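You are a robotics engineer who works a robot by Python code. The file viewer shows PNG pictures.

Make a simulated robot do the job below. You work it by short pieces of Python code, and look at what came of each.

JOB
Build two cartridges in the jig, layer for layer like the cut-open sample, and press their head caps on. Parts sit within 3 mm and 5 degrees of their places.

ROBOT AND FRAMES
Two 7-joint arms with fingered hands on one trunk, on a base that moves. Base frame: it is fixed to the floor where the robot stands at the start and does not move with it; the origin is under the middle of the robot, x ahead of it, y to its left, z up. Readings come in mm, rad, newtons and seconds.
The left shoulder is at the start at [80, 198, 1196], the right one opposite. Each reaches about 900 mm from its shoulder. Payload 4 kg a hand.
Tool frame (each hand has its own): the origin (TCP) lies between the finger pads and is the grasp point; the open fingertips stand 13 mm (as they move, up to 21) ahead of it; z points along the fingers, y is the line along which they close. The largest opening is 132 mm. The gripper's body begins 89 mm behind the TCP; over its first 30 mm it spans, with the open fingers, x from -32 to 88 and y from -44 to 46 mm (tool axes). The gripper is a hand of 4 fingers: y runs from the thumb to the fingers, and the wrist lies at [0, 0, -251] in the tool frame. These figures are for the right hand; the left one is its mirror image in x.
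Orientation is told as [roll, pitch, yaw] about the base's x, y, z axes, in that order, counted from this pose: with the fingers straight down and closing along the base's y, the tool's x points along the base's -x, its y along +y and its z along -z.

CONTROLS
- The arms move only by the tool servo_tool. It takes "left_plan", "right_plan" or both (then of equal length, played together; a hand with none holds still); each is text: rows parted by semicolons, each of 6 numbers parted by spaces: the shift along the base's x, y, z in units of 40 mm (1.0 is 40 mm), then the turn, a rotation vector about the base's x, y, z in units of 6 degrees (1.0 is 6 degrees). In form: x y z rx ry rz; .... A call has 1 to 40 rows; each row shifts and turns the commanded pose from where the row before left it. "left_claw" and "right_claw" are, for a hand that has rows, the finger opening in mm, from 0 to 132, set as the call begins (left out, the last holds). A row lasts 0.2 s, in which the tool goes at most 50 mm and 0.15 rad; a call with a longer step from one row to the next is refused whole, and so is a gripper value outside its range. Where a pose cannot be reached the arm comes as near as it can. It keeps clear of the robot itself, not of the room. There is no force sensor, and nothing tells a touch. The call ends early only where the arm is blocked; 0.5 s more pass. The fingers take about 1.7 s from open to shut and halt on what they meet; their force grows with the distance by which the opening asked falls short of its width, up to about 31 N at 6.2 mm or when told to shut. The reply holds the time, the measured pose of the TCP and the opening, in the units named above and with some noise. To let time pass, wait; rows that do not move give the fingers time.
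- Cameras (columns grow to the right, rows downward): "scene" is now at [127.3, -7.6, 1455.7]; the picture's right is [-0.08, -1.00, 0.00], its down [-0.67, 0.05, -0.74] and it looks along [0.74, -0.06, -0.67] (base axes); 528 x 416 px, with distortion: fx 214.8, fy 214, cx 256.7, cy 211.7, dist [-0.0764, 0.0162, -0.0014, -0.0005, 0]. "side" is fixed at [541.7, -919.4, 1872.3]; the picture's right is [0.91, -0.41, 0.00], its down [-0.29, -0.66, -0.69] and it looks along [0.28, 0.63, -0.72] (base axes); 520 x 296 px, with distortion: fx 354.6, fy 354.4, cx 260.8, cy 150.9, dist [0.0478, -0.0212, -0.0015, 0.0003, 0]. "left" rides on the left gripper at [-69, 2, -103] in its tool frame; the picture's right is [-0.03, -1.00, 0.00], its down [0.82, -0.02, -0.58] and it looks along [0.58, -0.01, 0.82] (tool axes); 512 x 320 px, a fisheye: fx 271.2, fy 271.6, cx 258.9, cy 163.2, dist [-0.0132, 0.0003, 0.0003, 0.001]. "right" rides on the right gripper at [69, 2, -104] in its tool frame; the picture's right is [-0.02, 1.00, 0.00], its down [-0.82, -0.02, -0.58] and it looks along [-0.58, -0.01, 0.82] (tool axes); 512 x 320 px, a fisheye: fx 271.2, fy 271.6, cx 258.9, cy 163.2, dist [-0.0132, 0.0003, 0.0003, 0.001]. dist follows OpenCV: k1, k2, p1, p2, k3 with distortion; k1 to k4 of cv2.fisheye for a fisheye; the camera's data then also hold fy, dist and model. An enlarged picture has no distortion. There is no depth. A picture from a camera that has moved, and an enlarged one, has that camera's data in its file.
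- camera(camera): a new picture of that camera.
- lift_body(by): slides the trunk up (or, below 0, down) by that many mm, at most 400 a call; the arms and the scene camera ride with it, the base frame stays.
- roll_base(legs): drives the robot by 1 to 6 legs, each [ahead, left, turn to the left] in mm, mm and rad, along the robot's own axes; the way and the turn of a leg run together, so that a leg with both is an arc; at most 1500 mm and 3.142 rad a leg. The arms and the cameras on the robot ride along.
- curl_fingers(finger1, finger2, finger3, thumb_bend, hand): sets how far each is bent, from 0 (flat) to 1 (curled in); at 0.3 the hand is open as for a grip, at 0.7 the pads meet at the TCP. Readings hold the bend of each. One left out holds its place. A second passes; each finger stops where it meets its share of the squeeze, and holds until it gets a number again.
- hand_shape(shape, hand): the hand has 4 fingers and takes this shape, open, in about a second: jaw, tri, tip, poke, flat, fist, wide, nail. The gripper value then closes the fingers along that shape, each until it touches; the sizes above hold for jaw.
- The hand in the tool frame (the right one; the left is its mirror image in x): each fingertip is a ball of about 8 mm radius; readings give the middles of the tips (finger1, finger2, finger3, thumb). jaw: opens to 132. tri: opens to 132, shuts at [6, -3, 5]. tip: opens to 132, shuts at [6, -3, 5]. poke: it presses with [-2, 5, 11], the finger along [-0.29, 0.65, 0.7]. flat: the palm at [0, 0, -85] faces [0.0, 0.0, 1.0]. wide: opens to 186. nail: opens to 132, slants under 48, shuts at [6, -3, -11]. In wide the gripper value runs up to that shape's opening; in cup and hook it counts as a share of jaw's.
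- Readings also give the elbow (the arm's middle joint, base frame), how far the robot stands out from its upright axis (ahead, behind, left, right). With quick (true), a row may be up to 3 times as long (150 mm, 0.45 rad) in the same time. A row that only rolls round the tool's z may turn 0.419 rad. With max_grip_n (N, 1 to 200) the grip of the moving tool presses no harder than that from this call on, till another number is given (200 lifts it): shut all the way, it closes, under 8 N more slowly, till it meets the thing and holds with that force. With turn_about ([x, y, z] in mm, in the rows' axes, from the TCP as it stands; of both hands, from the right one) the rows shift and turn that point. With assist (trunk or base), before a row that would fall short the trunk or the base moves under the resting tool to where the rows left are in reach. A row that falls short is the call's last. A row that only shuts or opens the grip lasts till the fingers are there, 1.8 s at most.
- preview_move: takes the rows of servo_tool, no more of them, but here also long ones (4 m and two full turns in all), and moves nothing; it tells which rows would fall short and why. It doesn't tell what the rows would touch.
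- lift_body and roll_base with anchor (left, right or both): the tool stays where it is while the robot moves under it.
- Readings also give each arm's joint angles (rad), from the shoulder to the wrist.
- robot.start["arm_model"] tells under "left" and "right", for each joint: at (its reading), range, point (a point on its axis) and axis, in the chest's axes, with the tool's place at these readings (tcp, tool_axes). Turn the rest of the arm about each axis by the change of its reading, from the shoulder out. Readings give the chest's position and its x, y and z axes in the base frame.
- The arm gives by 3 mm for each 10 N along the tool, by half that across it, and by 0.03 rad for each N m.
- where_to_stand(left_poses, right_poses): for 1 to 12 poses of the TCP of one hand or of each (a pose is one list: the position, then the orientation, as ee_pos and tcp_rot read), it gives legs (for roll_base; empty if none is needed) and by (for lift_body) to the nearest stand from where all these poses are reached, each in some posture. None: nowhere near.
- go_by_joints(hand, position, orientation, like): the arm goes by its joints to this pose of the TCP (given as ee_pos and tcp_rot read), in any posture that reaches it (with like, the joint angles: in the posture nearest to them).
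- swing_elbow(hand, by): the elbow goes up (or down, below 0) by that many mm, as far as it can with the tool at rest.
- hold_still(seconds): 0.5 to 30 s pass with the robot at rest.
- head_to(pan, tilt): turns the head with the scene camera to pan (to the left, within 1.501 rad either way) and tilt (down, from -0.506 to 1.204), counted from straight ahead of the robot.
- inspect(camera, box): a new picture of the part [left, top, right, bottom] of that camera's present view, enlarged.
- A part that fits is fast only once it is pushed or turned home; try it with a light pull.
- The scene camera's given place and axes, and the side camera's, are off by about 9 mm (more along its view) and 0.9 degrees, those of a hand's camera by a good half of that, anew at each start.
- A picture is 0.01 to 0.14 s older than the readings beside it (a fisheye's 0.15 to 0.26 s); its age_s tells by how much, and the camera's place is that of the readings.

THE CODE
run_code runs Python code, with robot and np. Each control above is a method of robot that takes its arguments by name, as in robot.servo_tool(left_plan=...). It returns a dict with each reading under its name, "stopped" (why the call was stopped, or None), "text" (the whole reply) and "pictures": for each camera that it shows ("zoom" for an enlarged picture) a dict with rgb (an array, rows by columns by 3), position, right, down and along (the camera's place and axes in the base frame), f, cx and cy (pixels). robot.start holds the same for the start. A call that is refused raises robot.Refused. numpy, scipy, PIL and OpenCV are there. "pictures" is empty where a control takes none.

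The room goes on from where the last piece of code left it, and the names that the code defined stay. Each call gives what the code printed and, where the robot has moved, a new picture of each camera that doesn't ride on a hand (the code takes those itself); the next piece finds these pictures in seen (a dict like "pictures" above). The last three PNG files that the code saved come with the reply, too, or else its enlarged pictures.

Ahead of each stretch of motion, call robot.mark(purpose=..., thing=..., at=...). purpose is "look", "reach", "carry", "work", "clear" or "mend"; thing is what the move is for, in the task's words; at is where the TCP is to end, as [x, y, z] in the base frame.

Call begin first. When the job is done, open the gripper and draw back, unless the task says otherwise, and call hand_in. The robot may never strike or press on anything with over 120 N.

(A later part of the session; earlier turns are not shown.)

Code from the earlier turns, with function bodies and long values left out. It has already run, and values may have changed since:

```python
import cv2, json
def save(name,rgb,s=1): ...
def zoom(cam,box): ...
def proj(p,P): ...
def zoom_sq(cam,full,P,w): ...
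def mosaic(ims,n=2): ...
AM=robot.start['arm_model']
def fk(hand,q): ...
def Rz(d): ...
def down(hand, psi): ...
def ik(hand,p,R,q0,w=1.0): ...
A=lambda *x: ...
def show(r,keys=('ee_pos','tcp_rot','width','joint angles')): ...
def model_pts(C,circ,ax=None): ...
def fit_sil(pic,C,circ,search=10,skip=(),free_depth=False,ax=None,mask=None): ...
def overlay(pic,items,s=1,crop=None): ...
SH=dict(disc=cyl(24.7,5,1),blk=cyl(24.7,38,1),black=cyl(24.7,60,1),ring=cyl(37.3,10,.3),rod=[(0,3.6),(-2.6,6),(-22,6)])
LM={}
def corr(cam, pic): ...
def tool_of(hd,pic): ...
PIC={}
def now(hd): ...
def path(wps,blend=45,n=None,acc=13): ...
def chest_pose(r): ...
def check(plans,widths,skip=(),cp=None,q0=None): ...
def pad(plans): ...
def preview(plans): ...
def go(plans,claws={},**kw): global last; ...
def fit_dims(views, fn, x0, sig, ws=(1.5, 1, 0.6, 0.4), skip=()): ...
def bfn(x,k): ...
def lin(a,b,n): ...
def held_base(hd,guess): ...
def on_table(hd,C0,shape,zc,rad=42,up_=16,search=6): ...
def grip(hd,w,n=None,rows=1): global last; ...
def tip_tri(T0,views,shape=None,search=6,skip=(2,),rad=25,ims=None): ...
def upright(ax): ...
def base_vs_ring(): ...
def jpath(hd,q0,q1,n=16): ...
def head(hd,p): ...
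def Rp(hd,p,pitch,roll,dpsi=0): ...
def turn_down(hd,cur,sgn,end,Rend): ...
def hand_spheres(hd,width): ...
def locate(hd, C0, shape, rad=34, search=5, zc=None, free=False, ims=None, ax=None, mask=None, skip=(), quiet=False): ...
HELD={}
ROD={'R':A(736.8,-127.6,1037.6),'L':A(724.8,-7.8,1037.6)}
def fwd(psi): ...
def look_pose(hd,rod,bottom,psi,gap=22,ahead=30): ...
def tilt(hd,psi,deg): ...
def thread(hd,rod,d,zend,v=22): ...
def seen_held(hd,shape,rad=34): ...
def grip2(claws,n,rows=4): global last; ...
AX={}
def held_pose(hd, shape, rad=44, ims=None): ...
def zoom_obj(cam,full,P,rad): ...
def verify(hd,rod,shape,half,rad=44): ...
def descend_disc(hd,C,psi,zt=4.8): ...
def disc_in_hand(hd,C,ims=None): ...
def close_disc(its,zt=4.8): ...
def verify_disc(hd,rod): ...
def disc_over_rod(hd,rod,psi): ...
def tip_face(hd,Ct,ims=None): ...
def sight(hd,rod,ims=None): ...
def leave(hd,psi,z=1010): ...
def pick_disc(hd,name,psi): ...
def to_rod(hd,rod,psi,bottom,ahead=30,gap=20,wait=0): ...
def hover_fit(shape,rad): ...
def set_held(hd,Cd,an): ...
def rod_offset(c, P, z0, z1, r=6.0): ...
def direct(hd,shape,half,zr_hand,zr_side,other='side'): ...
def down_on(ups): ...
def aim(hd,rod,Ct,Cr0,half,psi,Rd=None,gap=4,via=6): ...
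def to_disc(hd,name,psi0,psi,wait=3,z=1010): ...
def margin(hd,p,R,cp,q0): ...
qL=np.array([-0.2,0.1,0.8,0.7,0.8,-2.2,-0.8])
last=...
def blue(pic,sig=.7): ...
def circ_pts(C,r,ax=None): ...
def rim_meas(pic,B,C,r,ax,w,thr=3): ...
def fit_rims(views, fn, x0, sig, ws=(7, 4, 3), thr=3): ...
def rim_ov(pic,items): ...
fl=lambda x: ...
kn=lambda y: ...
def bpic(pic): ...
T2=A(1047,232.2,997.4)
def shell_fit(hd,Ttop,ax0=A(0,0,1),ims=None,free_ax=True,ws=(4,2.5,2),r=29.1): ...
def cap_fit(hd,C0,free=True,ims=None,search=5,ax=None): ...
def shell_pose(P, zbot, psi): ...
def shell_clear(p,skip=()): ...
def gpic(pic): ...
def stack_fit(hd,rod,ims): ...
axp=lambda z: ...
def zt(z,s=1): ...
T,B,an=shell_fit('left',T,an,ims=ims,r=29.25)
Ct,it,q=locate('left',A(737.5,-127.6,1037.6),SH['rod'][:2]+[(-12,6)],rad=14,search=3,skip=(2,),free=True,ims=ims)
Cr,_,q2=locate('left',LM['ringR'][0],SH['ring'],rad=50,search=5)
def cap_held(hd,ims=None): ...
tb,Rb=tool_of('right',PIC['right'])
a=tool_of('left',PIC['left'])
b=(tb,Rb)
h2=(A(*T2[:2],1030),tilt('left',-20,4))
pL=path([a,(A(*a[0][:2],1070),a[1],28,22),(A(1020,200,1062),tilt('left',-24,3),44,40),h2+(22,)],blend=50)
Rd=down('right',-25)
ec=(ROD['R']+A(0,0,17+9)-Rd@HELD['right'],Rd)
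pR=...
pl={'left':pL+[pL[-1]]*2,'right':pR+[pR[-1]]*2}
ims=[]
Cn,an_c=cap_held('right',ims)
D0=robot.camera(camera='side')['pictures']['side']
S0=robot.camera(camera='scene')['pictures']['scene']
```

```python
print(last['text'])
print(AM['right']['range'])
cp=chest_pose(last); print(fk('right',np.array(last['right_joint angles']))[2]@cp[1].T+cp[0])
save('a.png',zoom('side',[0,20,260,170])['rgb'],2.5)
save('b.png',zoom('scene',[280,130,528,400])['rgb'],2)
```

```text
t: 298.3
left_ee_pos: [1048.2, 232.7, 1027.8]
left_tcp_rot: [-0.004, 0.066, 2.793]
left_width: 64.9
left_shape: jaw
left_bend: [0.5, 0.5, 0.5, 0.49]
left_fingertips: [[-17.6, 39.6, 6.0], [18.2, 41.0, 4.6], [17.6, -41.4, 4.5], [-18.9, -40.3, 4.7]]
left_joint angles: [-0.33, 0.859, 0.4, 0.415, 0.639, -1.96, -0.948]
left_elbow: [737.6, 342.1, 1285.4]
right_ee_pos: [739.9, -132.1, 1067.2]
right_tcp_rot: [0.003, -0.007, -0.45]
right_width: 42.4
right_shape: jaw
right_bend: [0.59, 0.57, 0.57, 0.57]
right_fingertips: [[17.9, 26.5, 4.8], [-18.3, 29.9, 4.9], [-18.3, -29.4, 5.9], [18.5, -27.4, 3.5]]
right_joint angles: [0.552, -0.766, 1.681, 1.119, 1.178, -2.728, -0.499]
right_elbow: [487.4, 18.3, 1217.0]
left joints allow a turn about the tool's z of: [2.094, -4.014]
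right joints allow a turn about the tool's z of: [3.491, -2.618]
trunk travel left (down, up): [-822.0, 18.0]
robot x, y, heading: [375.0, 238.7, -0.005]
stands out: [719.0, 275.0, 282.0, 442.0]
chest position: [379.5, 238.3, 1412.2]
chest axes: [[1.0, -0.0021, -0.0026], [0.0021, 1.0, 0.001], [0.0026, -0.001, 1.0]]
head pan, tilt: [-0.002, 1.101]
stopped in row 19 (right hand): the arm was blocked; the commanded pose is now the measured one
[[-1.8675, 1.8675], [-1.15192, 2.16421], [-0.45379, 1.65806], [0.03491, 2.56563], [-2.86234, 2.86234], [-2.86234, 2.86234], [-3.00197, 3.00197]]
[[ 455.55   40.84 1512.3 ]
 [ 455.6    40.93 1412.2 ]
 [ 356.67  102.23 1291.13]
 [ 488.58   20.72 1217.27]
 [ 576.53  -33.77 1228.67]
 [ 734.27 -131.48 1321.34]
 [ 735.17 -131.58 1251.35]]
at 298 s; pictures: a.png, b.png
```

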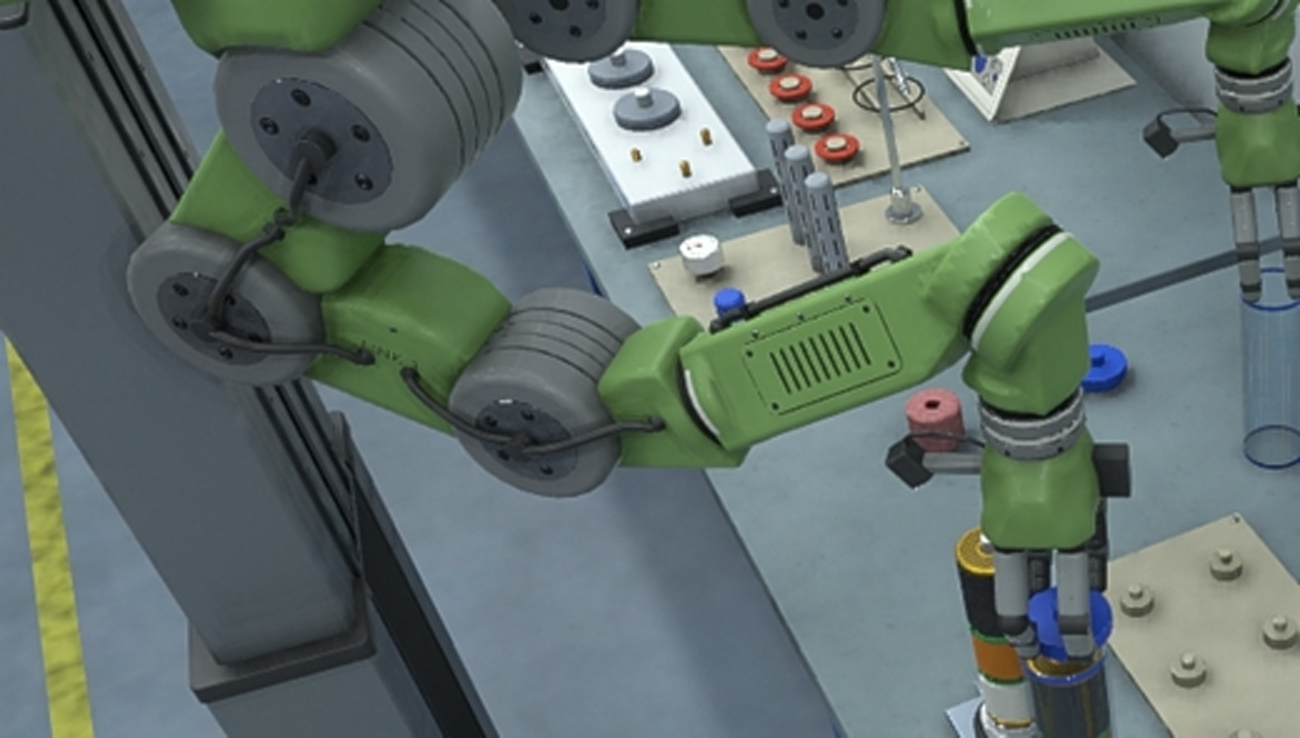

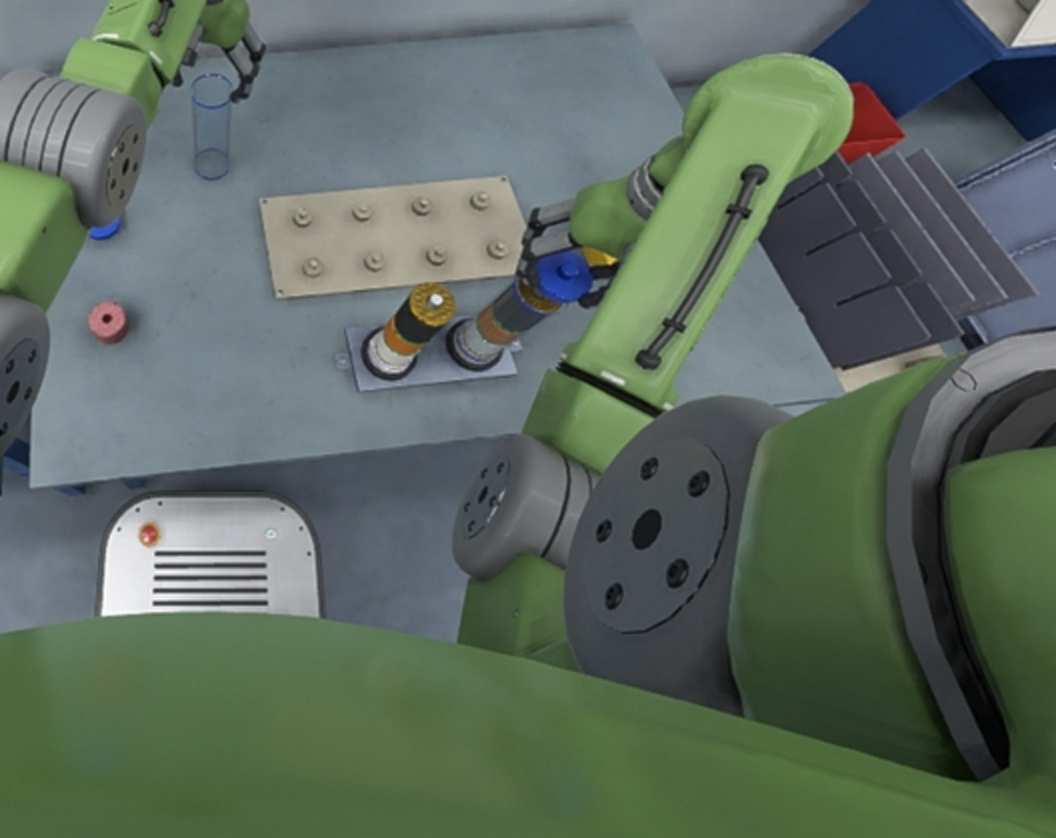

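```python
qR0=np.array(last['right_joint angles']); qL0=np.array(last['left_joint angles'])
for X,Y,H in [(375,239,0),(360,265,-12),(350,270,-16),(345,260,-18),(340,275,-20)]:
    cp=(A(X,Y,1414)+Rz(H)@A(4,0,0),Rz(H)); out=[]; sh=cp[0]+cp[1]@A(76,198,0)
    for nm,P,tl in [('t2',A(1048,231,970),4),('Lhi',A(724.7,-8,1193),4),('Lhi0',A(724.7,-8,1193),0),('Llo',A(724.7,-8,1000),4),('capL',A(932,398,841),0),('capLon',A(724.7,-8,1042),0)]:
        psi=np.degrees(np.arctan2(*(P-sh)[1::-1]))
        e,m,j,q=margin('left',P,tilt('left',psi,tl),cp,qL); out.append('%s e%.1f m%.2f J%d'%(nm,e,m,j))
    q,e=ik('right',cp[1].T@(A(737,-127.5,1066)-cp[0]),cp[1].T@down('right',-25),qR0)
    print(X,Y,H,' | '.join(out),'\n    right q',q,'J3 housing in chest',fk('right',q)[2][2])
```

```text
375 239 0 t2 e0.0 m0.43 J4 | Lhi e0.3 m0.20 J6 | Lhi0 e0.7 m0.15 J6 | Llo e0.0 m0.65 J6 | capL e0.0 m0.67 J4 | capLon e0.0 m0.48 J6 
    right q [ 0.54 -0.76  1.66  1.12  1.18 -2.73 -0.5 ] J3 housing in chest [ -22.37 -137.55 -121.52]
360 265 -12 t2 e0.0 m0.44 J4 | Lhi e0.4 m0.18 J6 | Lhi0 e0.8 m0.13 J6 | Llo e0.0 m0.63 J6 | capL e0.0 m0.75 J4 | capLon e0.0 m0.46 J6 
    right q [ 0.28 -0.45  1.55  0.91  1.15 -2.7  -0.48] J3 housing in chest [   7.48 -176.92 -151.34]
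350 270 -16 t2 e0.0 m0.45 J4 | Lhi e0.5 m0.17 J3 | Lhi0 e0.8 m0.13 J6 | Llo e0.0 m0.62 J6 | capL e0.0 m0.76 J4 | capLon e0.0 m0.45 J6 
    right q [ 0.19 -0.32  1.48  0.84  1.13 -2.68 -0.47] J3 housing in chest [  25.86 -187.3  -159.41]
345 260 -18 t2 e0.0 m0.47 J4 | Lhi e0.7 m0.10 J3 | Lhi0 e1.0 m0.10 J6 | Llo e0.0 m0.60 J6 | capL e0.0 m0.77 J4 | capLon e0.0 m0.44 J6 
    right q [ 0.12 -0.28  1.46  0.82  1.12 -2.67 -0.45] J3 housing in chest [  30.74 -191.64 -161.09]
340 275 -20 t2 e0.0 m0.46 J4 | Lhi e0.5 m0.15 J3 | Lhi0 e0.9 m0.12 J6 | Llo e0.0 m0.61 J6 | capL e0.0 m0.77 J4 | capLon e0.0 m0.44 J6 
    right q [ 0.1  -0.18  1.39  0.79  1.11 -2.66 -0.47] J3 housing in chest [  46.82 -194.1  -164.86]
at 298 s; pictures: none, as the robot has not moved
```

```python
robot.mark(purpose='mend',thing='room for the right arm to set the head cap',at=[738,-133,1068])
last=robot.roll_base(legs=[[-24,30,-0.24]],anchor='both'); show(last)
now('left'); now('right')
print(last['text'][-400:])
```

```text
t 300.8 stopped None base [354.0, 270.3, -0.241] chest [359.2, 270.6, 1409.1]
left [1047.9, 234.7, 1027.5] [0.002, 0.065, 2.796] 64.9 [-0.112, 0.689, 0.585, 0.464, 0.695, -2.056, -0.873]
right [738.6, -131.7, 1068.3] [0.005, -0.008, -0.449] 42.4 [0.262, -0.384, 1.543, 0.862, 1.145, -2.69, -0.483]
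 3.5]]
right_joint angles: [0.262, -0.384, 1.543, 0.862, 1.145, -2.69, -0.483]
right_elbow: [479.8, 10.4, 1220.4]
trunk travel left (down, up): [-820.0, 20.0]
robot x, y, heading: [354.0, 270.3, -0.241]
stands out: [724.0, 275.0, 275.0, 370.0]
chest position: [359.2, 270.6, 1409.1]
chest axes: [[0.971, -0.239, -0.0028], [0.239, 0.971, 0.0004], [0.0026, -0.001, 1.0]]
head pan, tilt: [-0.002, 1.101]
at 301 s; pictures: scene, side
```

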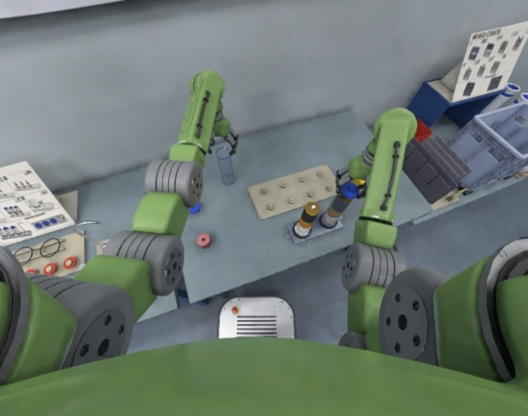

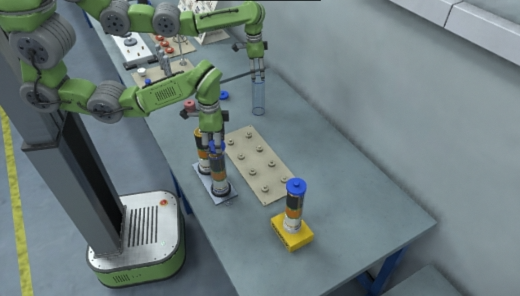

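```python
def rim_level(cam,full,P,ims=None,rad=36,excl=None):
    c=corr(cam,zoom_obj(cam,full,P,rad) if cam!='side' else zoom_sq(cam,full,P,22))
    if excl is not None:   # blank the cap
        uv=proj(c,model_pts(excl,[(13,9),(0,30.5),(-12,30.5),(-18,28)])); m=np.zeros(c['rgb'].shape[:2],np.uint8); cv2.fillConvexPoly(m,cv2.convexHull(uv.astype(np.int32)),1)
        c2=dict(c); c2['rgb']=c['rgb'].copy(); c2['rgb'][m>0]=(120,120,120)
    else: c2=c
    x,e,n=fit_rims([(c2,0)],lambda x,k:(P+A(x[0],x[1],0),29.25,None),[0,0],np.array([5,5]),ws=(4,2.5,2),thr=5)
    C=P+A(*x,0); print('  rim',cam,C,'e %.2f'%e,n)
    if ims is not None: ims.append(rim_ov(c,[(C,29.25,None)]))
    return C
RIMR=A(737,-127.7,1029.6)
now('right'); now('left'); ims=[]
Cn,an_c=cap_held('right',ims)
Cm=rim_level('right',PIC['right'],RIMR,ims,excl=Cn)
Cr,_,q2=locate('right',LM['ringR'][0],SH['ring'],rad=50,search=5,ims=ims)
print('rim-cap',(Cm-Cn),'ring-cap',Cr-Cn)
D0=robot.camera(camera='side')['pictures']['side']; S0=robot.camera(camera='scene')['pictures']['scene']
for cam,full in (('side',D0),('scene',S0)):
    c=corr(cam,zoom_sq(cam,full,Cn,22) if cam=='side' else zoom_obj(cam,full,Cn,30))
    Cs=rim_level(cam,full,RIMR,ims,excl=Cn)
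    C,q,dr=fit_sil(bpic(c),Cn,SH['cap'],4); C=c['position']+(C-c['position'])*(Cn[2]-c['position'][2])/(C[2]-c['position'][2]); print('  cap',cam,C,q,dr,'rim-cap',(Cs-C)[:2])
T2t,B2,an2=shell_fit('left',T2,free_ax=False,r=29.25)
save('a.png',mosaic(ims,3))
```

```text
right cap [ 738.21 -132.66 1066.97] held [-1.16  0.15  2.13] axis deg [-1.78  1.21] in tool [1.57 0.48] q 0.80 e 0.07
  rim right [ 735.66 -127.66 1029.6 ] e 0.02 [32]
   right level at [ 736.04 -128.57  837.61] d [-0.53 -1.29  0.  ] q 0.79 dr -0.13 in tool [  4.82   2.25 231.44]
rim-cap [ -2.55   4.99 -37.37] ring-cap [  -2.16    4.08 -229.36]
  rim side [ 736.36 -126.88 1029.6 ] e 0.05 [45]
  cap side [ 738.57 -134.24 1066.97] 0.35714285714285715 0.23632198912656052 rim-cap [-2.21  7.35]
  rim scene [ 735.44 -126.87 1029.6 ] e 0.10 [41]
  cap scene [ 737.78 -130.59 1066.97] 0.5642857142857143 0.457812326319993 rim-cap [-2.35  3.72]
  shell top [1048.05  232.91  997.13] bottom [1048.05  232.91  824.53] axis deg [ 0. -0.] in tool [ 0.27  1.83 31.5 ] e 0.12 [95, 83]
at 301 s; pictures: a.png
```

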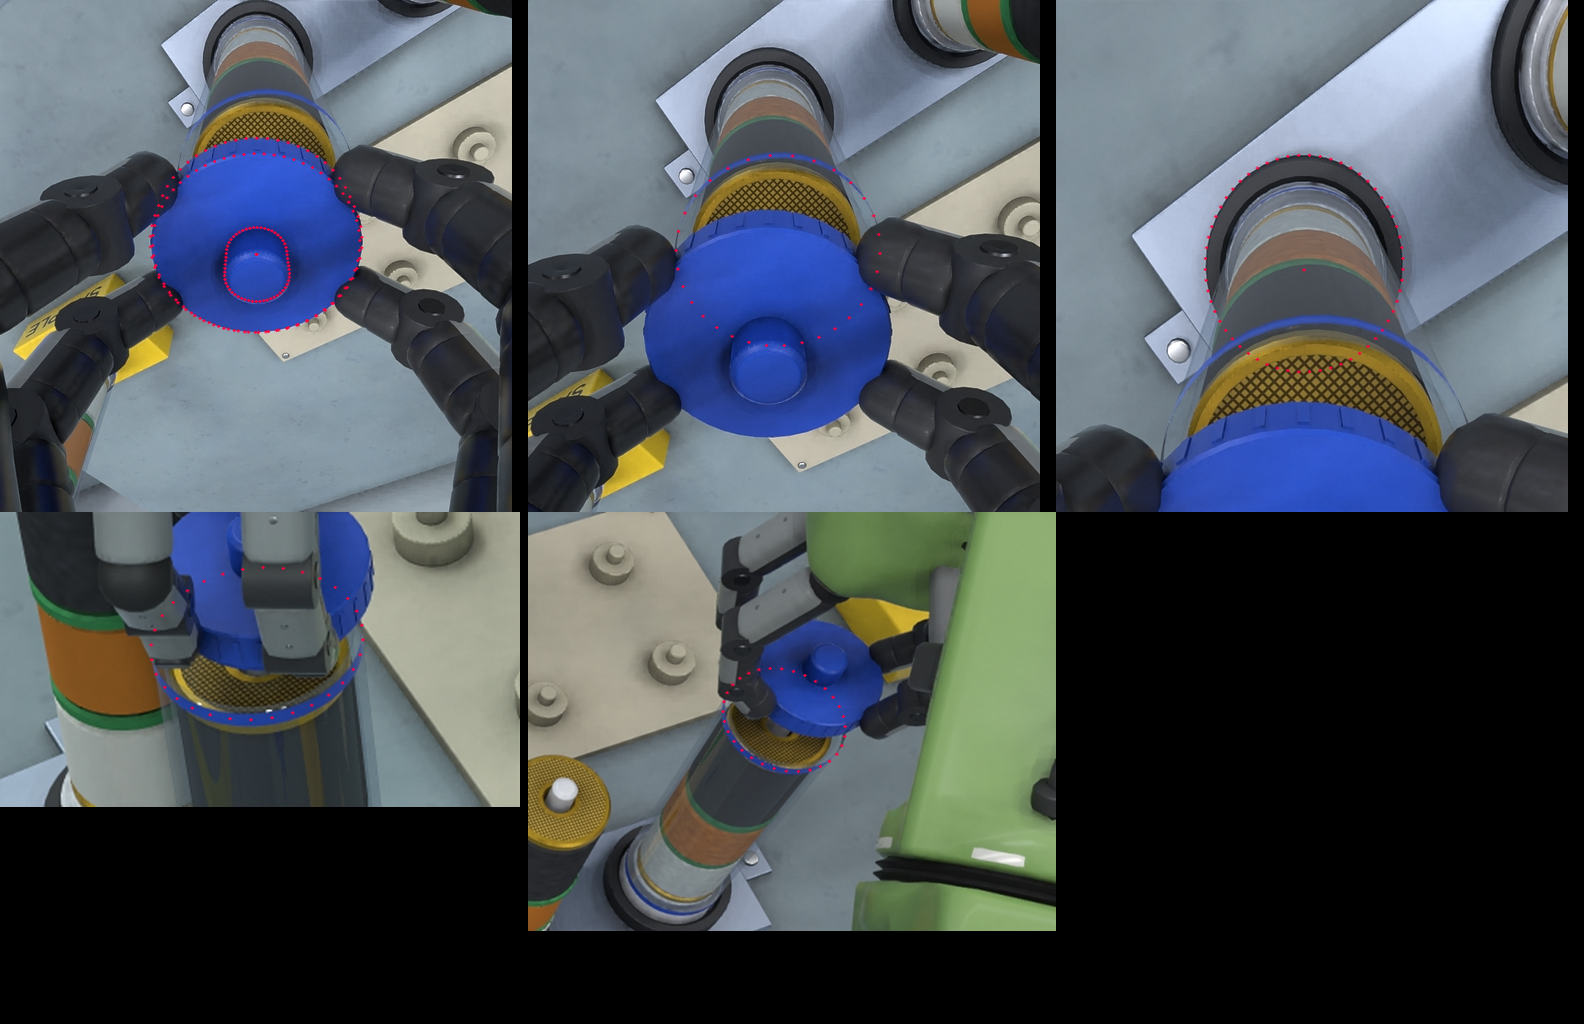

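```python
b=tool_of('right',PIC['right']); a=tool_of('left',PIC['left'])
HELD['right']=b[1].T@(Cn-b[0]); axt=b[1].T@an_c; AX['right']=axt
half=A(axt[0]*.6,axt[1]*.6,-1); half/=np.linalg.norm(half)
Rd=upright(b[1]@half)@b[1]
tg=A(Cn[0]-2.4,Cn[1]+4.9,1056.5)-Rd@HELD['right']
Rl=tilt('left',-20,4)
top_t=A(0,0,-27); gl=(T2t-A(0,0,32)-Rl@A(0,0,5),Rl)   # finger balls 32 mm under the rim, on the axis
pL=path([a,(A(gl[0][0],gl[0][1],1014),Rl,16,6),gl+(16,)])
pR=path([b,(tg+[0,0,6],Rd,8,4),(tg,Rd,5)],n=len(pL)-1)
pl={'left':pL+[pL[-1]]*2,'right':pR+[pR[-1]]*2}
if preview(pl):
    robot.mark(purpose='carry',thing='head cap onto the right cartridge',at=[float(v) for v in tg])
    go(pl); ims=[]
    Cn,an_c=cap_held('right',ims)
    Cm=rim_level('right',PIC['right'],RIMR,ims,excl=Cn)
    Cr,_,q2=locate('right',LM['ringR'][0],SH['ring'],rad=50,search=5)
    print('rim-cap',(Cm-Cn),'ring-cap',Cr-Cn)
    T2t,B2,an2=shell_fit('left',T2t,r=29.25,ims=ims)
    t,R=tool_of('left',PIC['left']); print('axis at balls in tool',R.T@(T2t-A(0,0,32)-t))
    D0=robot.camera(camera='side')['pictures']['side']; S0=robot.camera(camera='scene')['pictures']['scene']
    ims+=[zoom_sq('side',D0,A(737,-127.5,1040),22)['rgb'],zoom_obj('scene',S0,A(737,-127.5,1040),30)['rgb']]
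    save('a.png',mosaic(ims,3))
```

```text
every row is in reach
t 303.2 stopped None chest z 1413.3
  left [1045.8   230.95  971.6 ] err [-1.92 -2.08  1.48] rot err mrad [0.49 0.87 0.47] w 64.9 q [-0.119, 0.721, 0.435, 0.433, 0.579, -1.836, -0.979]
  right [ 733.54 -129.28 1056.54] err [-1.19 -1.87 -2.11] rot err mrad [-1.5  -3.71  1.12] w 42.4 q [0.257, -0.387, 1.513, 0.866, 1.129, -2.674, -0.494]
   right cap [ 734.67 -129.62 1054.55] held [-1.19  0.18  1.97] axis deg [-0.33  0.34] in tool [1.16 0.46] q 0.79 e 0.07
  rim right [ 734.58 -128.44 1029.6 ] e 0.04 [29]
   right level at [ 735.38 -129.19  837.61] d [-1.19 -1.9   0.  ] q 0.74 dr -0.33 in tool [ -4.35  -0.27 218.89]
rim-cap [ -0.09   1.18 -24.95] ring-cap [   0.71    0.43 -216.95]
  shell top [1047.52  231.08  997.83] bottom [1046.77  231.21  825.23] axis deg [ 0.25 -0.04] in tool [  3.38  -0.71 -26.06] e 0.11 [96, 87]
axis at balls in tool [ 1.17 -0.7   5.86]
at 303 s; pictures: scene, side, a.png
```

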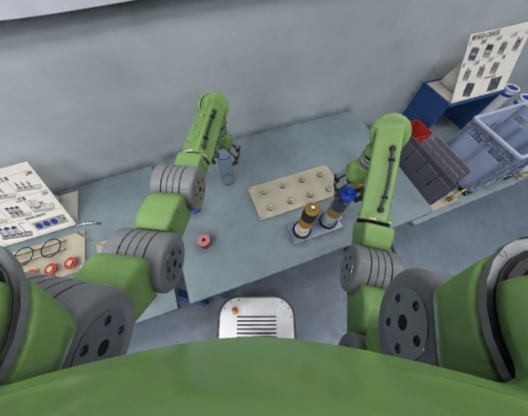

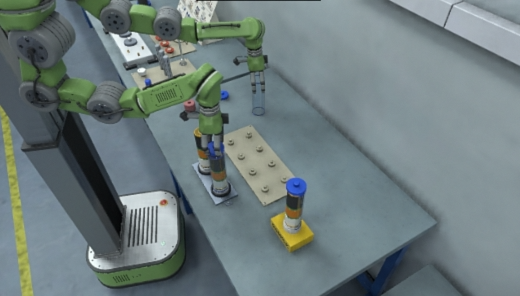

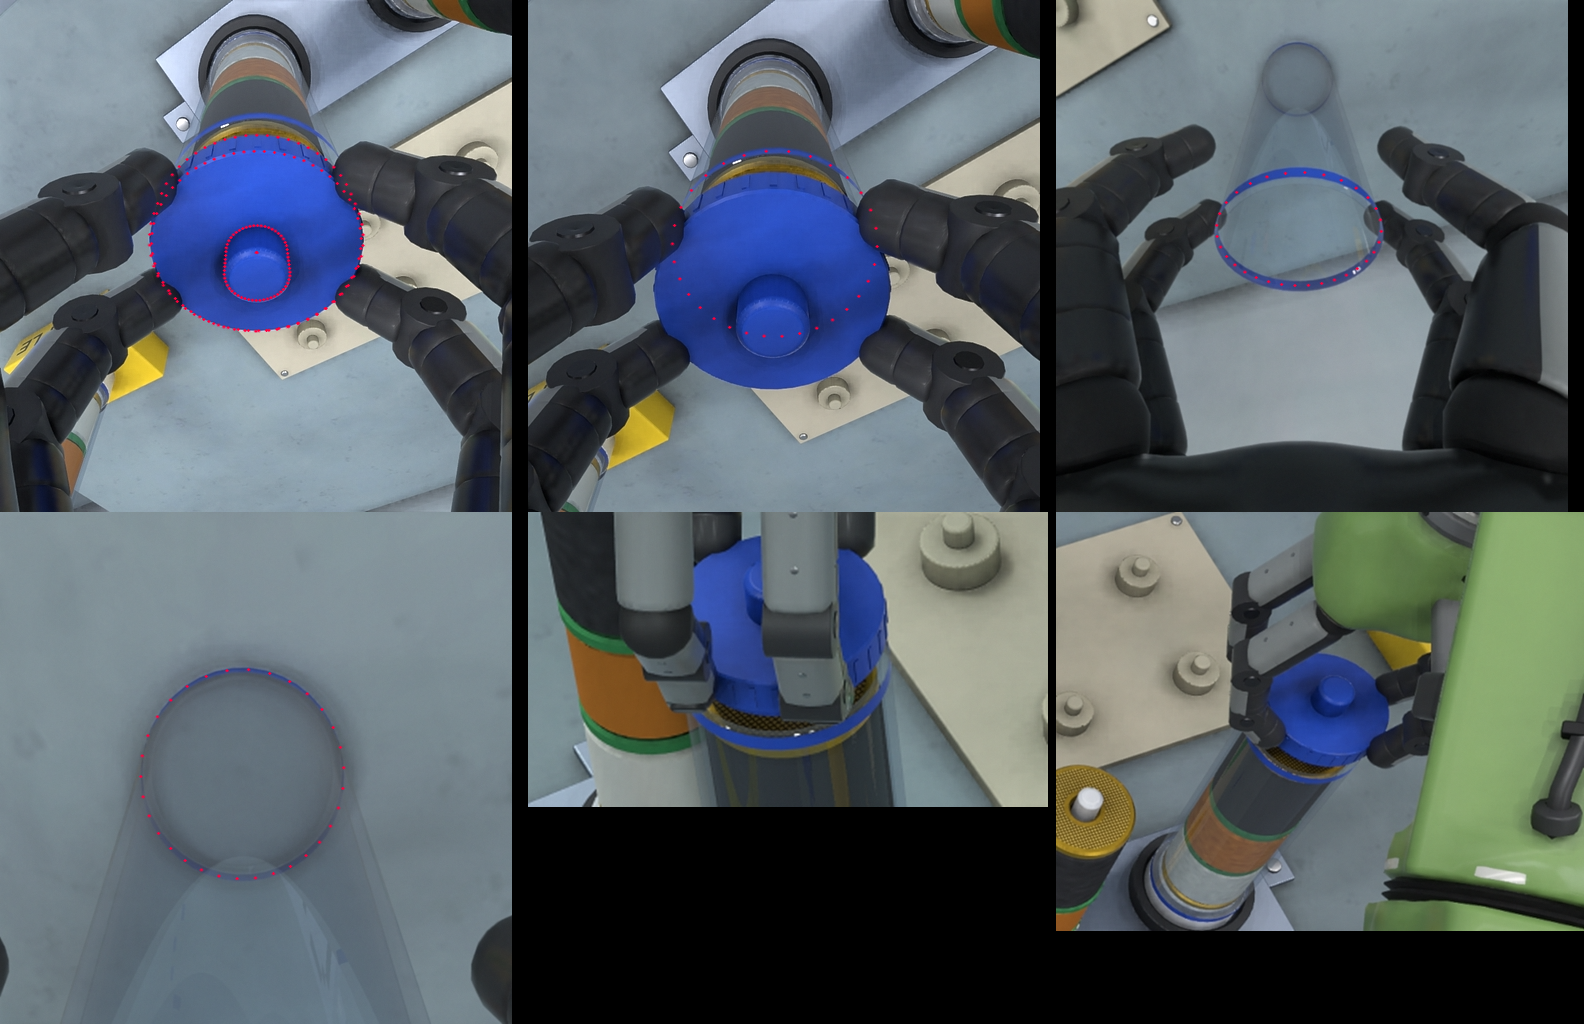

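```python
b=tool_of('right',PIC['right']); a=tool_of('left',PIC['left'])
b1=b[0]+[.3,1.0,0]
pR=[b]+[(b1+[0,0,-dz],b[1]) for dz in (1.5,5,9,12,14,14,14)]
a2=(a[0]+a[1]@A(1.0,-.9,0),a[1])
robot.mark(purpose='carry',thing='head cap onto the right cartridge',at=[float(v) for v in pR[-1][0]])
go({'left':[a]+[a2]*7,'right':pR},{'left':30}); ims=[]
print(last['right_fingertips'])
Cn,an_c=cap_held('right',ims)
ims.append(zoom_obj('right',PIC['right'],Cn-27*fwd(-25)+[0,0,-12],14)['rgb'])
T2t,B2,an2=shell_fit('left',T2t,r=29.25)
D0=robot.camera(camera='side')['pictures']['side']; S0=robot.camera(camera='scene')['pictures']['scene']
ims+=[zoom_obj('scene',S0,A(737,-127.5,1040),30)['rgb'],zoom_sq('side',D0,A(737,-127.5,1030),22)['rgb'],zoom_sq('side',D0,A(889,-386,1058),22)['rgb']]
save('a.png',mosaic(ims,3))
```

```text
t 304.7 stopped None chest z 1412.6
  left [1046.27  231.69  971.94] err [-0.78  0.23  0.27] rot err mrad [-0.67 -0.32  1.4 ] w 44.0 q [-0.119, 0.731, 0.426, 0.429, 0.576, -1.831, -0.983]
  right [ 735.49 -126.82 1046.11] err [1.65 1.46 3.58] rot err mrad [-5.52 -1.74  2.25] w 42.5 q [0.251, -0.384, 1.463, 0.904, 1.094, -2.634, -0.524]
[[17.9, 26.5, 4.8], [-18.0, 30.7, 3.7], [-18.3, -29.4, 5.9], [19.2, -27.1, 4.2]]
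   right cap [ 736.42 -127.29 1044.74] held [-1.06 -0.02  1.36] axis deg [-0.84  1.15] in tool [1.74 0.74] q 0.77 e 0.07
  shell top [1047.02  231.24  998.54] bottom [1047.51  231.48  825.94] axis deg [-0.16 -0.08] in tool [  2.7    0.18 -26.48] e 0.12 [96, 86]
at 305 s; pictures: scene, side, a.png
```

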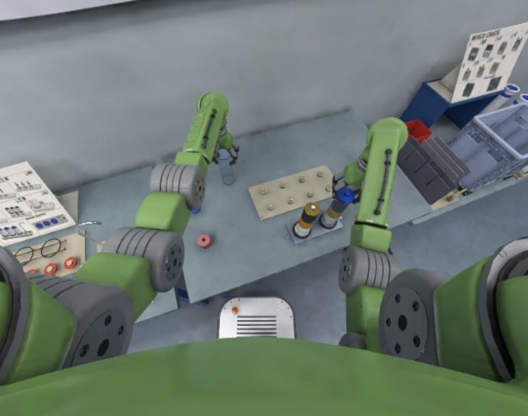

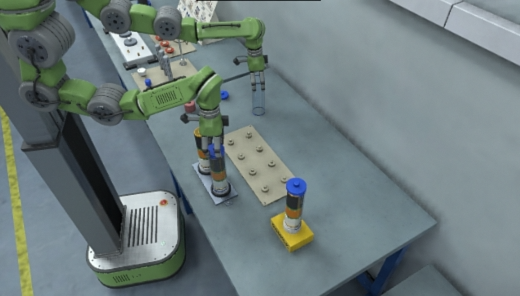

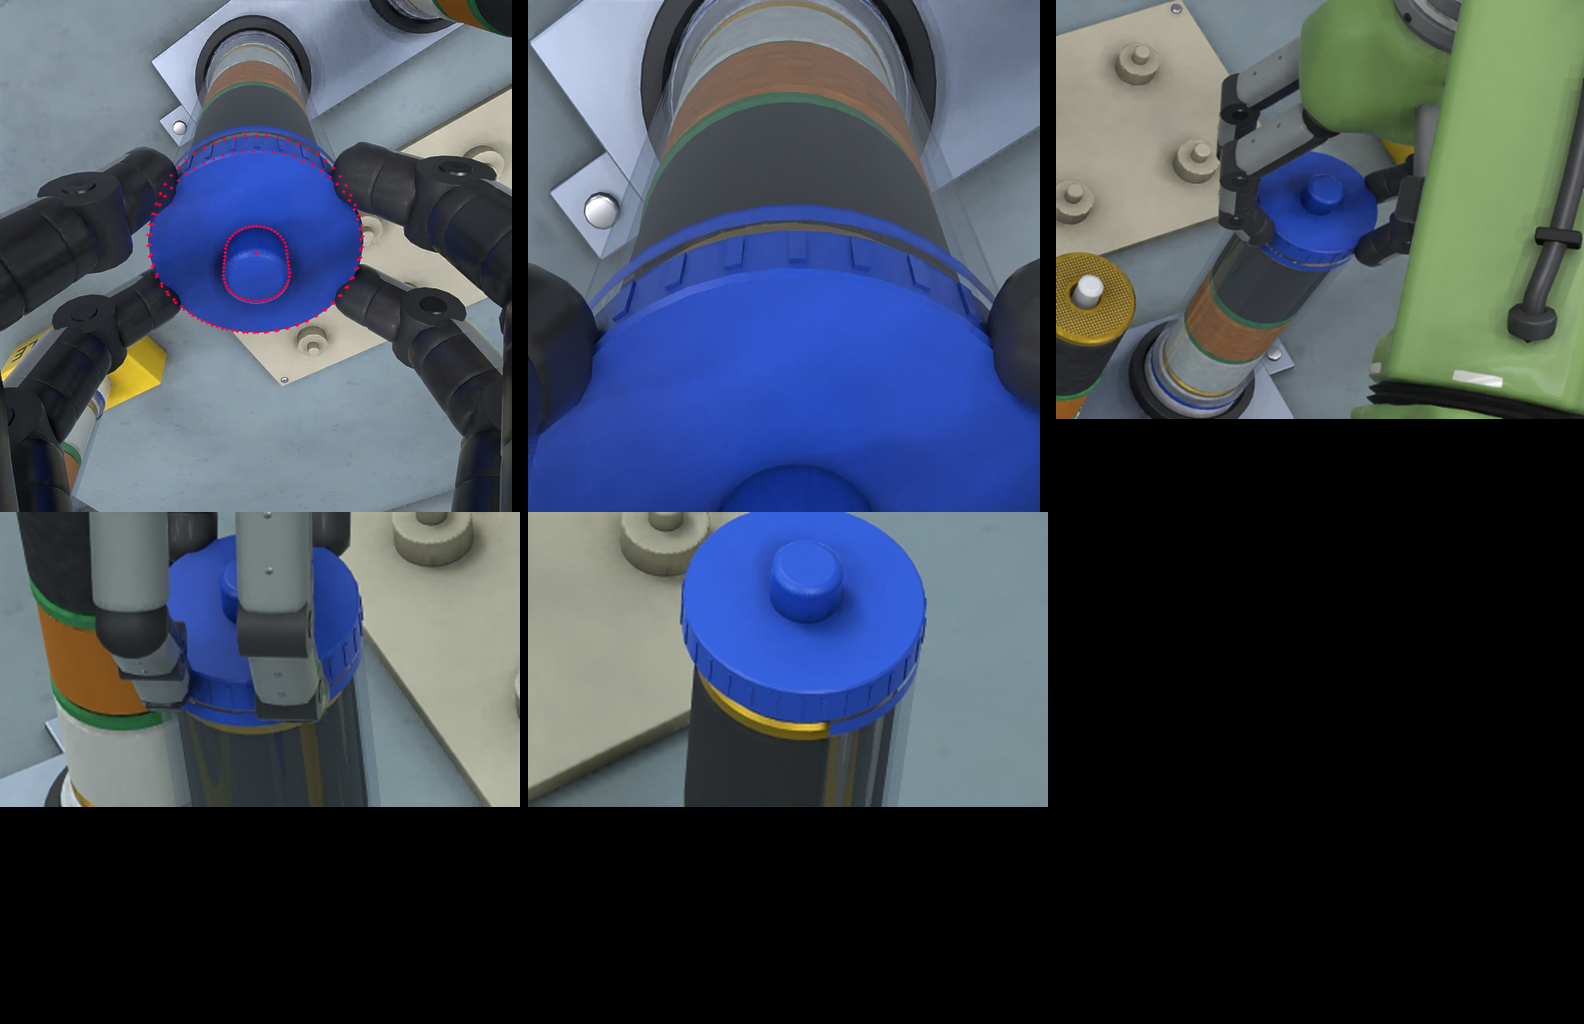

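```python
def unwrap(c,P,z0,z1,r=29.25,az=70,ppm=10):
    d=c['position']-P; a0=np.arctan2(d[1],d[0]); A_=a0+np.radians(np.linspace(-az,az,420)); Z=np.arange(z1,z0,-1/ppm)
    Q=np.stack([P[0]+r*np.cos(A_)[None]+0*Z[:,None],P[1]+r*np.sin(A_)[None]+0*Z[:,None],Z[:,None]+0*A_[None]],-1)
    uv=proj(c,Q.reshape(-1,3)).reshape(len(Z),len(A_),2).astype(np.float32)
    im=cv2.remap(c['rgb'],uv[...,0],uv[...,1],cv2.INTER_CUBIC); im=np.clip(im*1.35,0,255).astype(np.uint8)
    for z in range(int(np.ceil(z0)),int(z1)+1):
        y=int((z1-z)*ppm); cv2.line(im,(0,y),(18 if z%5==0 else 8,y),(255,255,0),1); cv2.line(im,(411,y),(419,y),(255,255,0),1)
        if z%5==0: cv2.putText(im,str(z),(20,y+4),cv2.FONT_HERSHEY_SIMPLEX,.4,(255,255,0),1)
    return im
cs=corr('side',zoom_sq('side',D0,A(889,-386,1060),24)); 
Cs,q,dr=fit_sil(bpic(cs),A(889,-386,1074),SH['cap'],8,mask=lambda uv,N:N[:,1]<.3); print(Cs,q,dr)
rays=[(cs['position'],(Cs-cs['position'])/np.linalg.norm(Cs-cs['position']))]
cq=corr('scene',zoom_obj('scene',S0,A(889,-386,1060),40))
Cs=cs['position']+(Cs-cs['position'])*(1074-cs['position'][2])/(Cs[2]-cs['position'][2]); print(Cs)
SAMP=Cs
c1=corr('side',zoom_sq('side',D0,A(737,-127.5,1032),22)); c2=corr('scene',zoom_obj('scene',S0,A(737,-127.5,1032),30)); c3=corr('right',zoom_obj('right',PIC['right'],Cn-20*fwd(-25)+[0,0,-12],20))
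ims=[unwrap(cs,SAMP,1045,1080),unwrap(c1,A(736.4,-126.9,0),1014,1049),unwrap(c2,A(735.5,-126.9,0),1014,1049),unwrap(c3,Cn,1014,1049,az=50)]
save('a.png',mosaic(ims,2),1.6)
```

```text
[ 891.18 -387.2  1074.14] 0.5928571428571429 0.05157156915334722
[ 891.25 -387.11 1074.  ]
at 305 s; pictures: a.png
```

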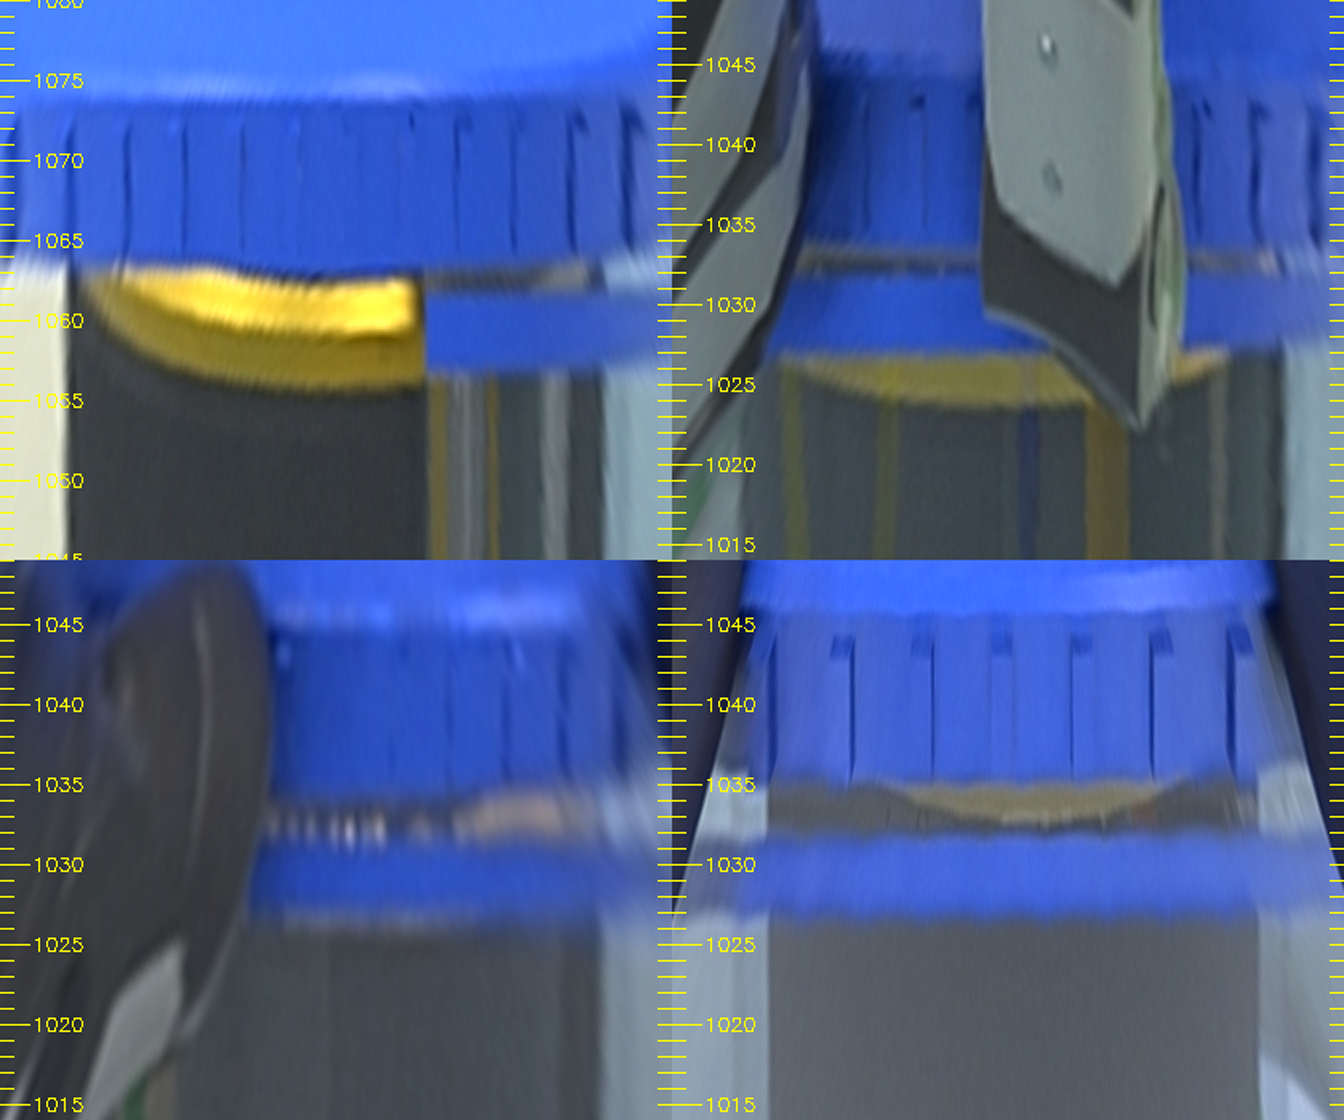

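```python
b=tool_of('right',PIC['right'])
pR=[b]+[(b[0]+[0,0,-dz],b[1]) for dz in (0,0,2,4.5,7,8.5,8.5,8.5)]
robot.mark(purpose='work',thing='press the head cap home on the right cartridge',at=[736,-127.5,1043])
go({'right':pR},{'right':28},max_grip_n=31); ims=[]
print(last['right_fingertips'],last['right_ee_pos'])
Cn,an_c=cap_held('right',ims)
D0=robot.camera(camera='side')['pictures']['side']; S0=robot.camera(camera='scene')['pictures']['scene']
def gaps(hd,P,Cn,psi):
    c1=corr('side',zoom_sq('side',D0,A(P[0],P[1],1032),22)); c2=corr('scene',zoom_obj('scene',S0,A(P[0],P[1],1032),30)); c3=corr(hd,zoom_obj(hd,PIC[hd],Cn-20*fwd(psi)+[0,0,-12],20))
    return [unwrap(c1,A(P[0]-.5,P[1]+.6,0),1014,1049),unwrap(c2,A(P[0]-1.4,P[1]+.6,0),1014,1049),unwrap(c3,Cn,1014,1049,az=50)]
def foot(P):
    c1=corr('side',zoom_sq('side',D0,A(P[0],P[1],860),22)); return unwrap(c1,A(P[0]-.5,P[1]+.6,0),840,875,r=28.8)
ims+=gaps('right',ROD['R'],Cn,-25)+[foot(ROD['R'])]
PRE=ims
save('a.png',mosaic(ims,3),1.1)
```

```text
t 306.5 stopped None chest z 1412.3
  right [ 735.45 -127.25 1044.1 ] err [-0.03 -0.43  6.49] rot err mrad [-3.07 -3.1  -1.83] w 41.5 q [0.253, -0.372, 1.442, 0.911, 1.08, -2.62, -0.538]
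[[17.4, 25.4, 2.9], [-17.8, 29.1, 4.9], [-17.9, -28.5, 3.9], [20.4, -24.4, 3.1]] [737.1, -127.2, 1044.4]
   right cap [ 736.49 -127.82 1044.09] held [-1.18 -0.06  0.01] axis deg [-0.99  1.05] in tool [1.59 0.49] q 0.78 e 0.07
at 307 s; pictures: scene, side, a.png
```

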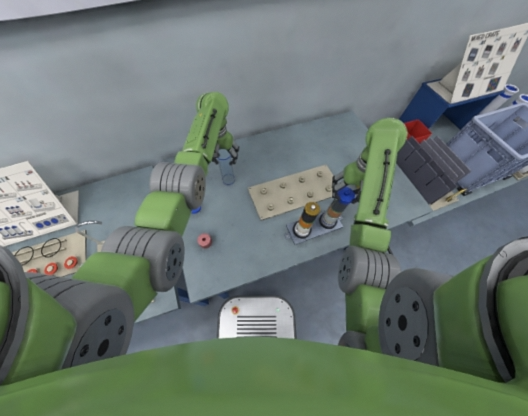

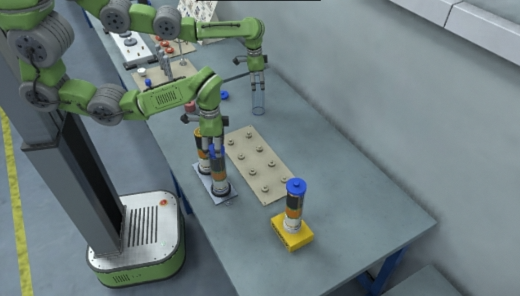

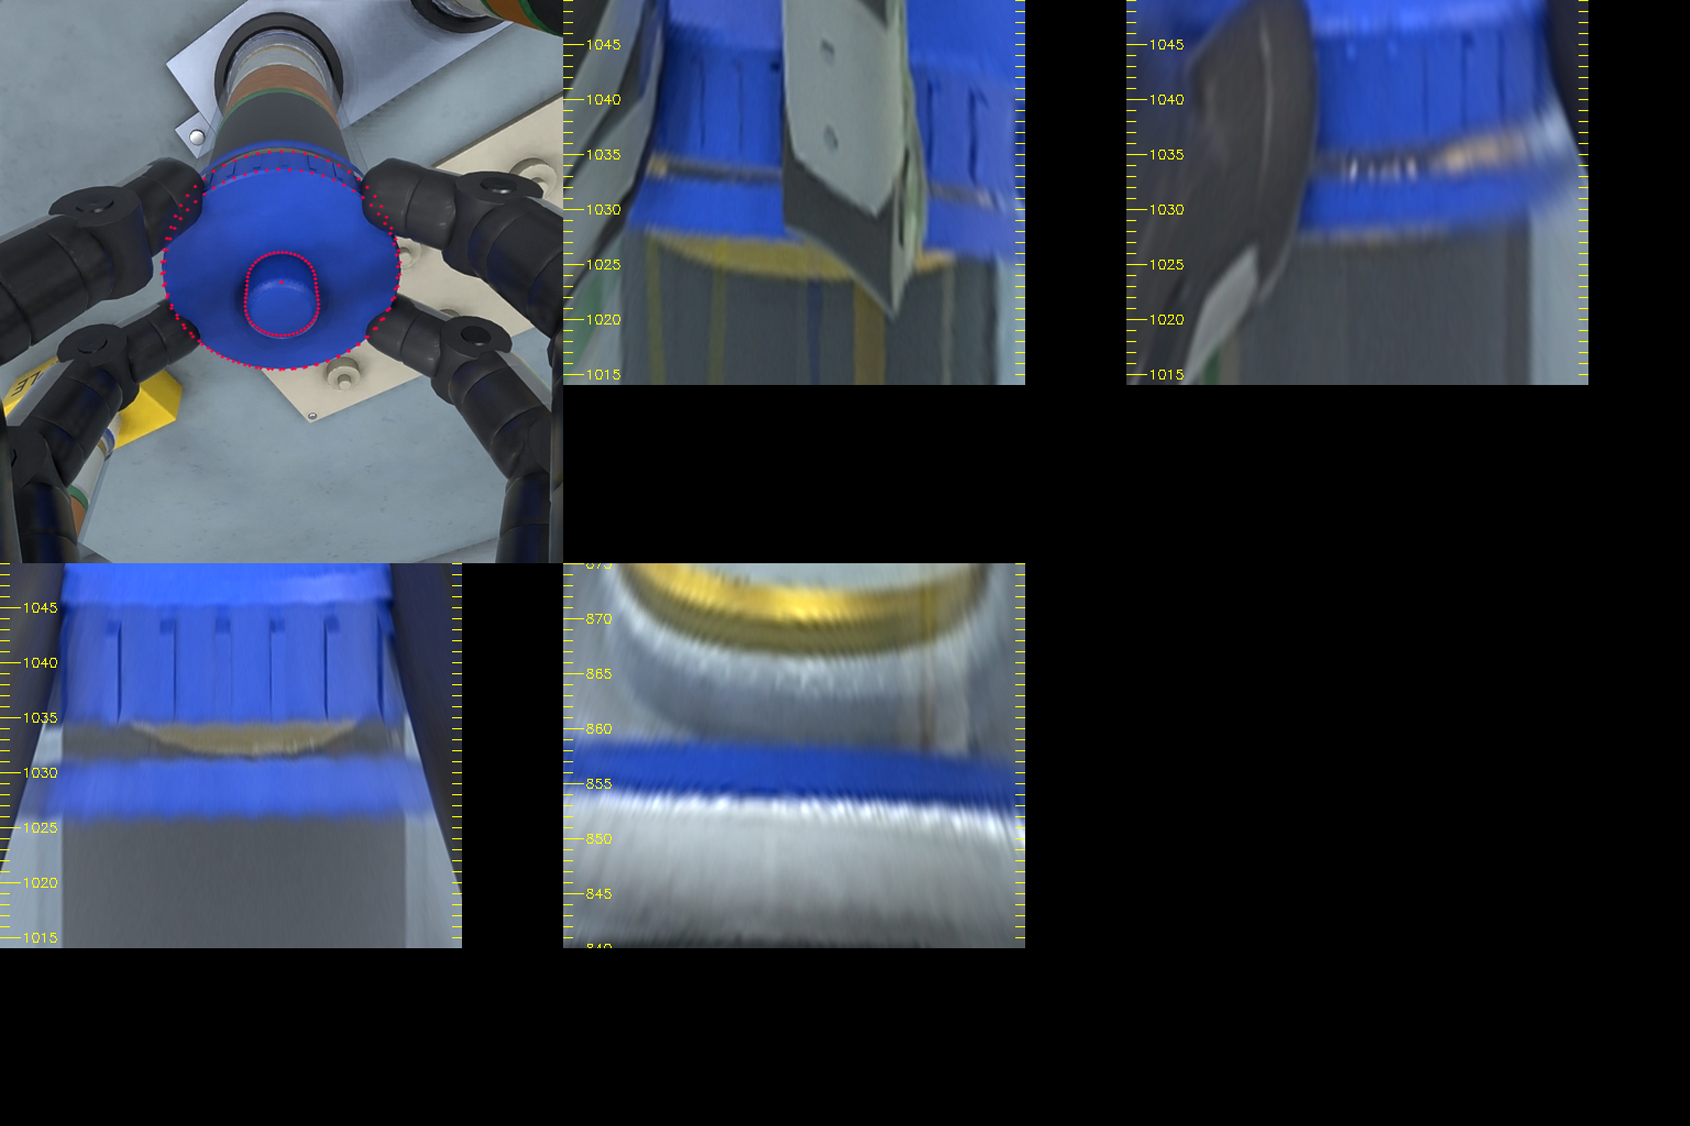

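```python
b=tool_of('right',PIC['right'])
pR=[b]+[(b[0]+[0,0,dz],b[1]) for dz in (4,8,11,13.5,13.5,13.5)]
robot.mark(purpose='work',thing='light pull on the head cap of the right cartridge',at=[736,-127.5,1049])
go({'right':pR},max_grip_n=14); ims=[]
print(last['right_fingertips'],last['right_ee_pos'])
Cn,an_c=cap_held('right',ims)
D0=robot.camera(camera='side')['pictures']['side']; S0=robot.camera(camera='scene')['pictures']['scene']
ims+=gaps('right',ROD['R'],Cn,-25)+[foot(ROD['R']),zoom_sq('side',D0,A(737,-127.5,870),22)['rgb']]
save('a.png',mosaic(ims,3),1.1)
```

```text
t 308.1 stopped None chest z 1413.0
  right [ 735.3  -126.98 1048.97] err [-0.16  0.27 -8.63] rot err mrad [ 7.25  4.94 -1.41] w 42.2 q [0.251, -0.387, 1.482, 0.887, 1.101, -2.641, -0.517]
[[18.5, 25.7, 4.0], [-17.8, 29.1, 4.9], [-17.4, -30.3, 4.9], [19.8, -25.4, 3.5]] [737.7, -125.9, 1048.0]
   right cap [ 736.43 -127.63 1047.6 ] held [-1.33 -0.1   1.36] axis deg [-0.56  0.72] in tool [1.5  0.64] q 0.76 e 0.07
at 308 s; pictures: scene, side, a.png
```

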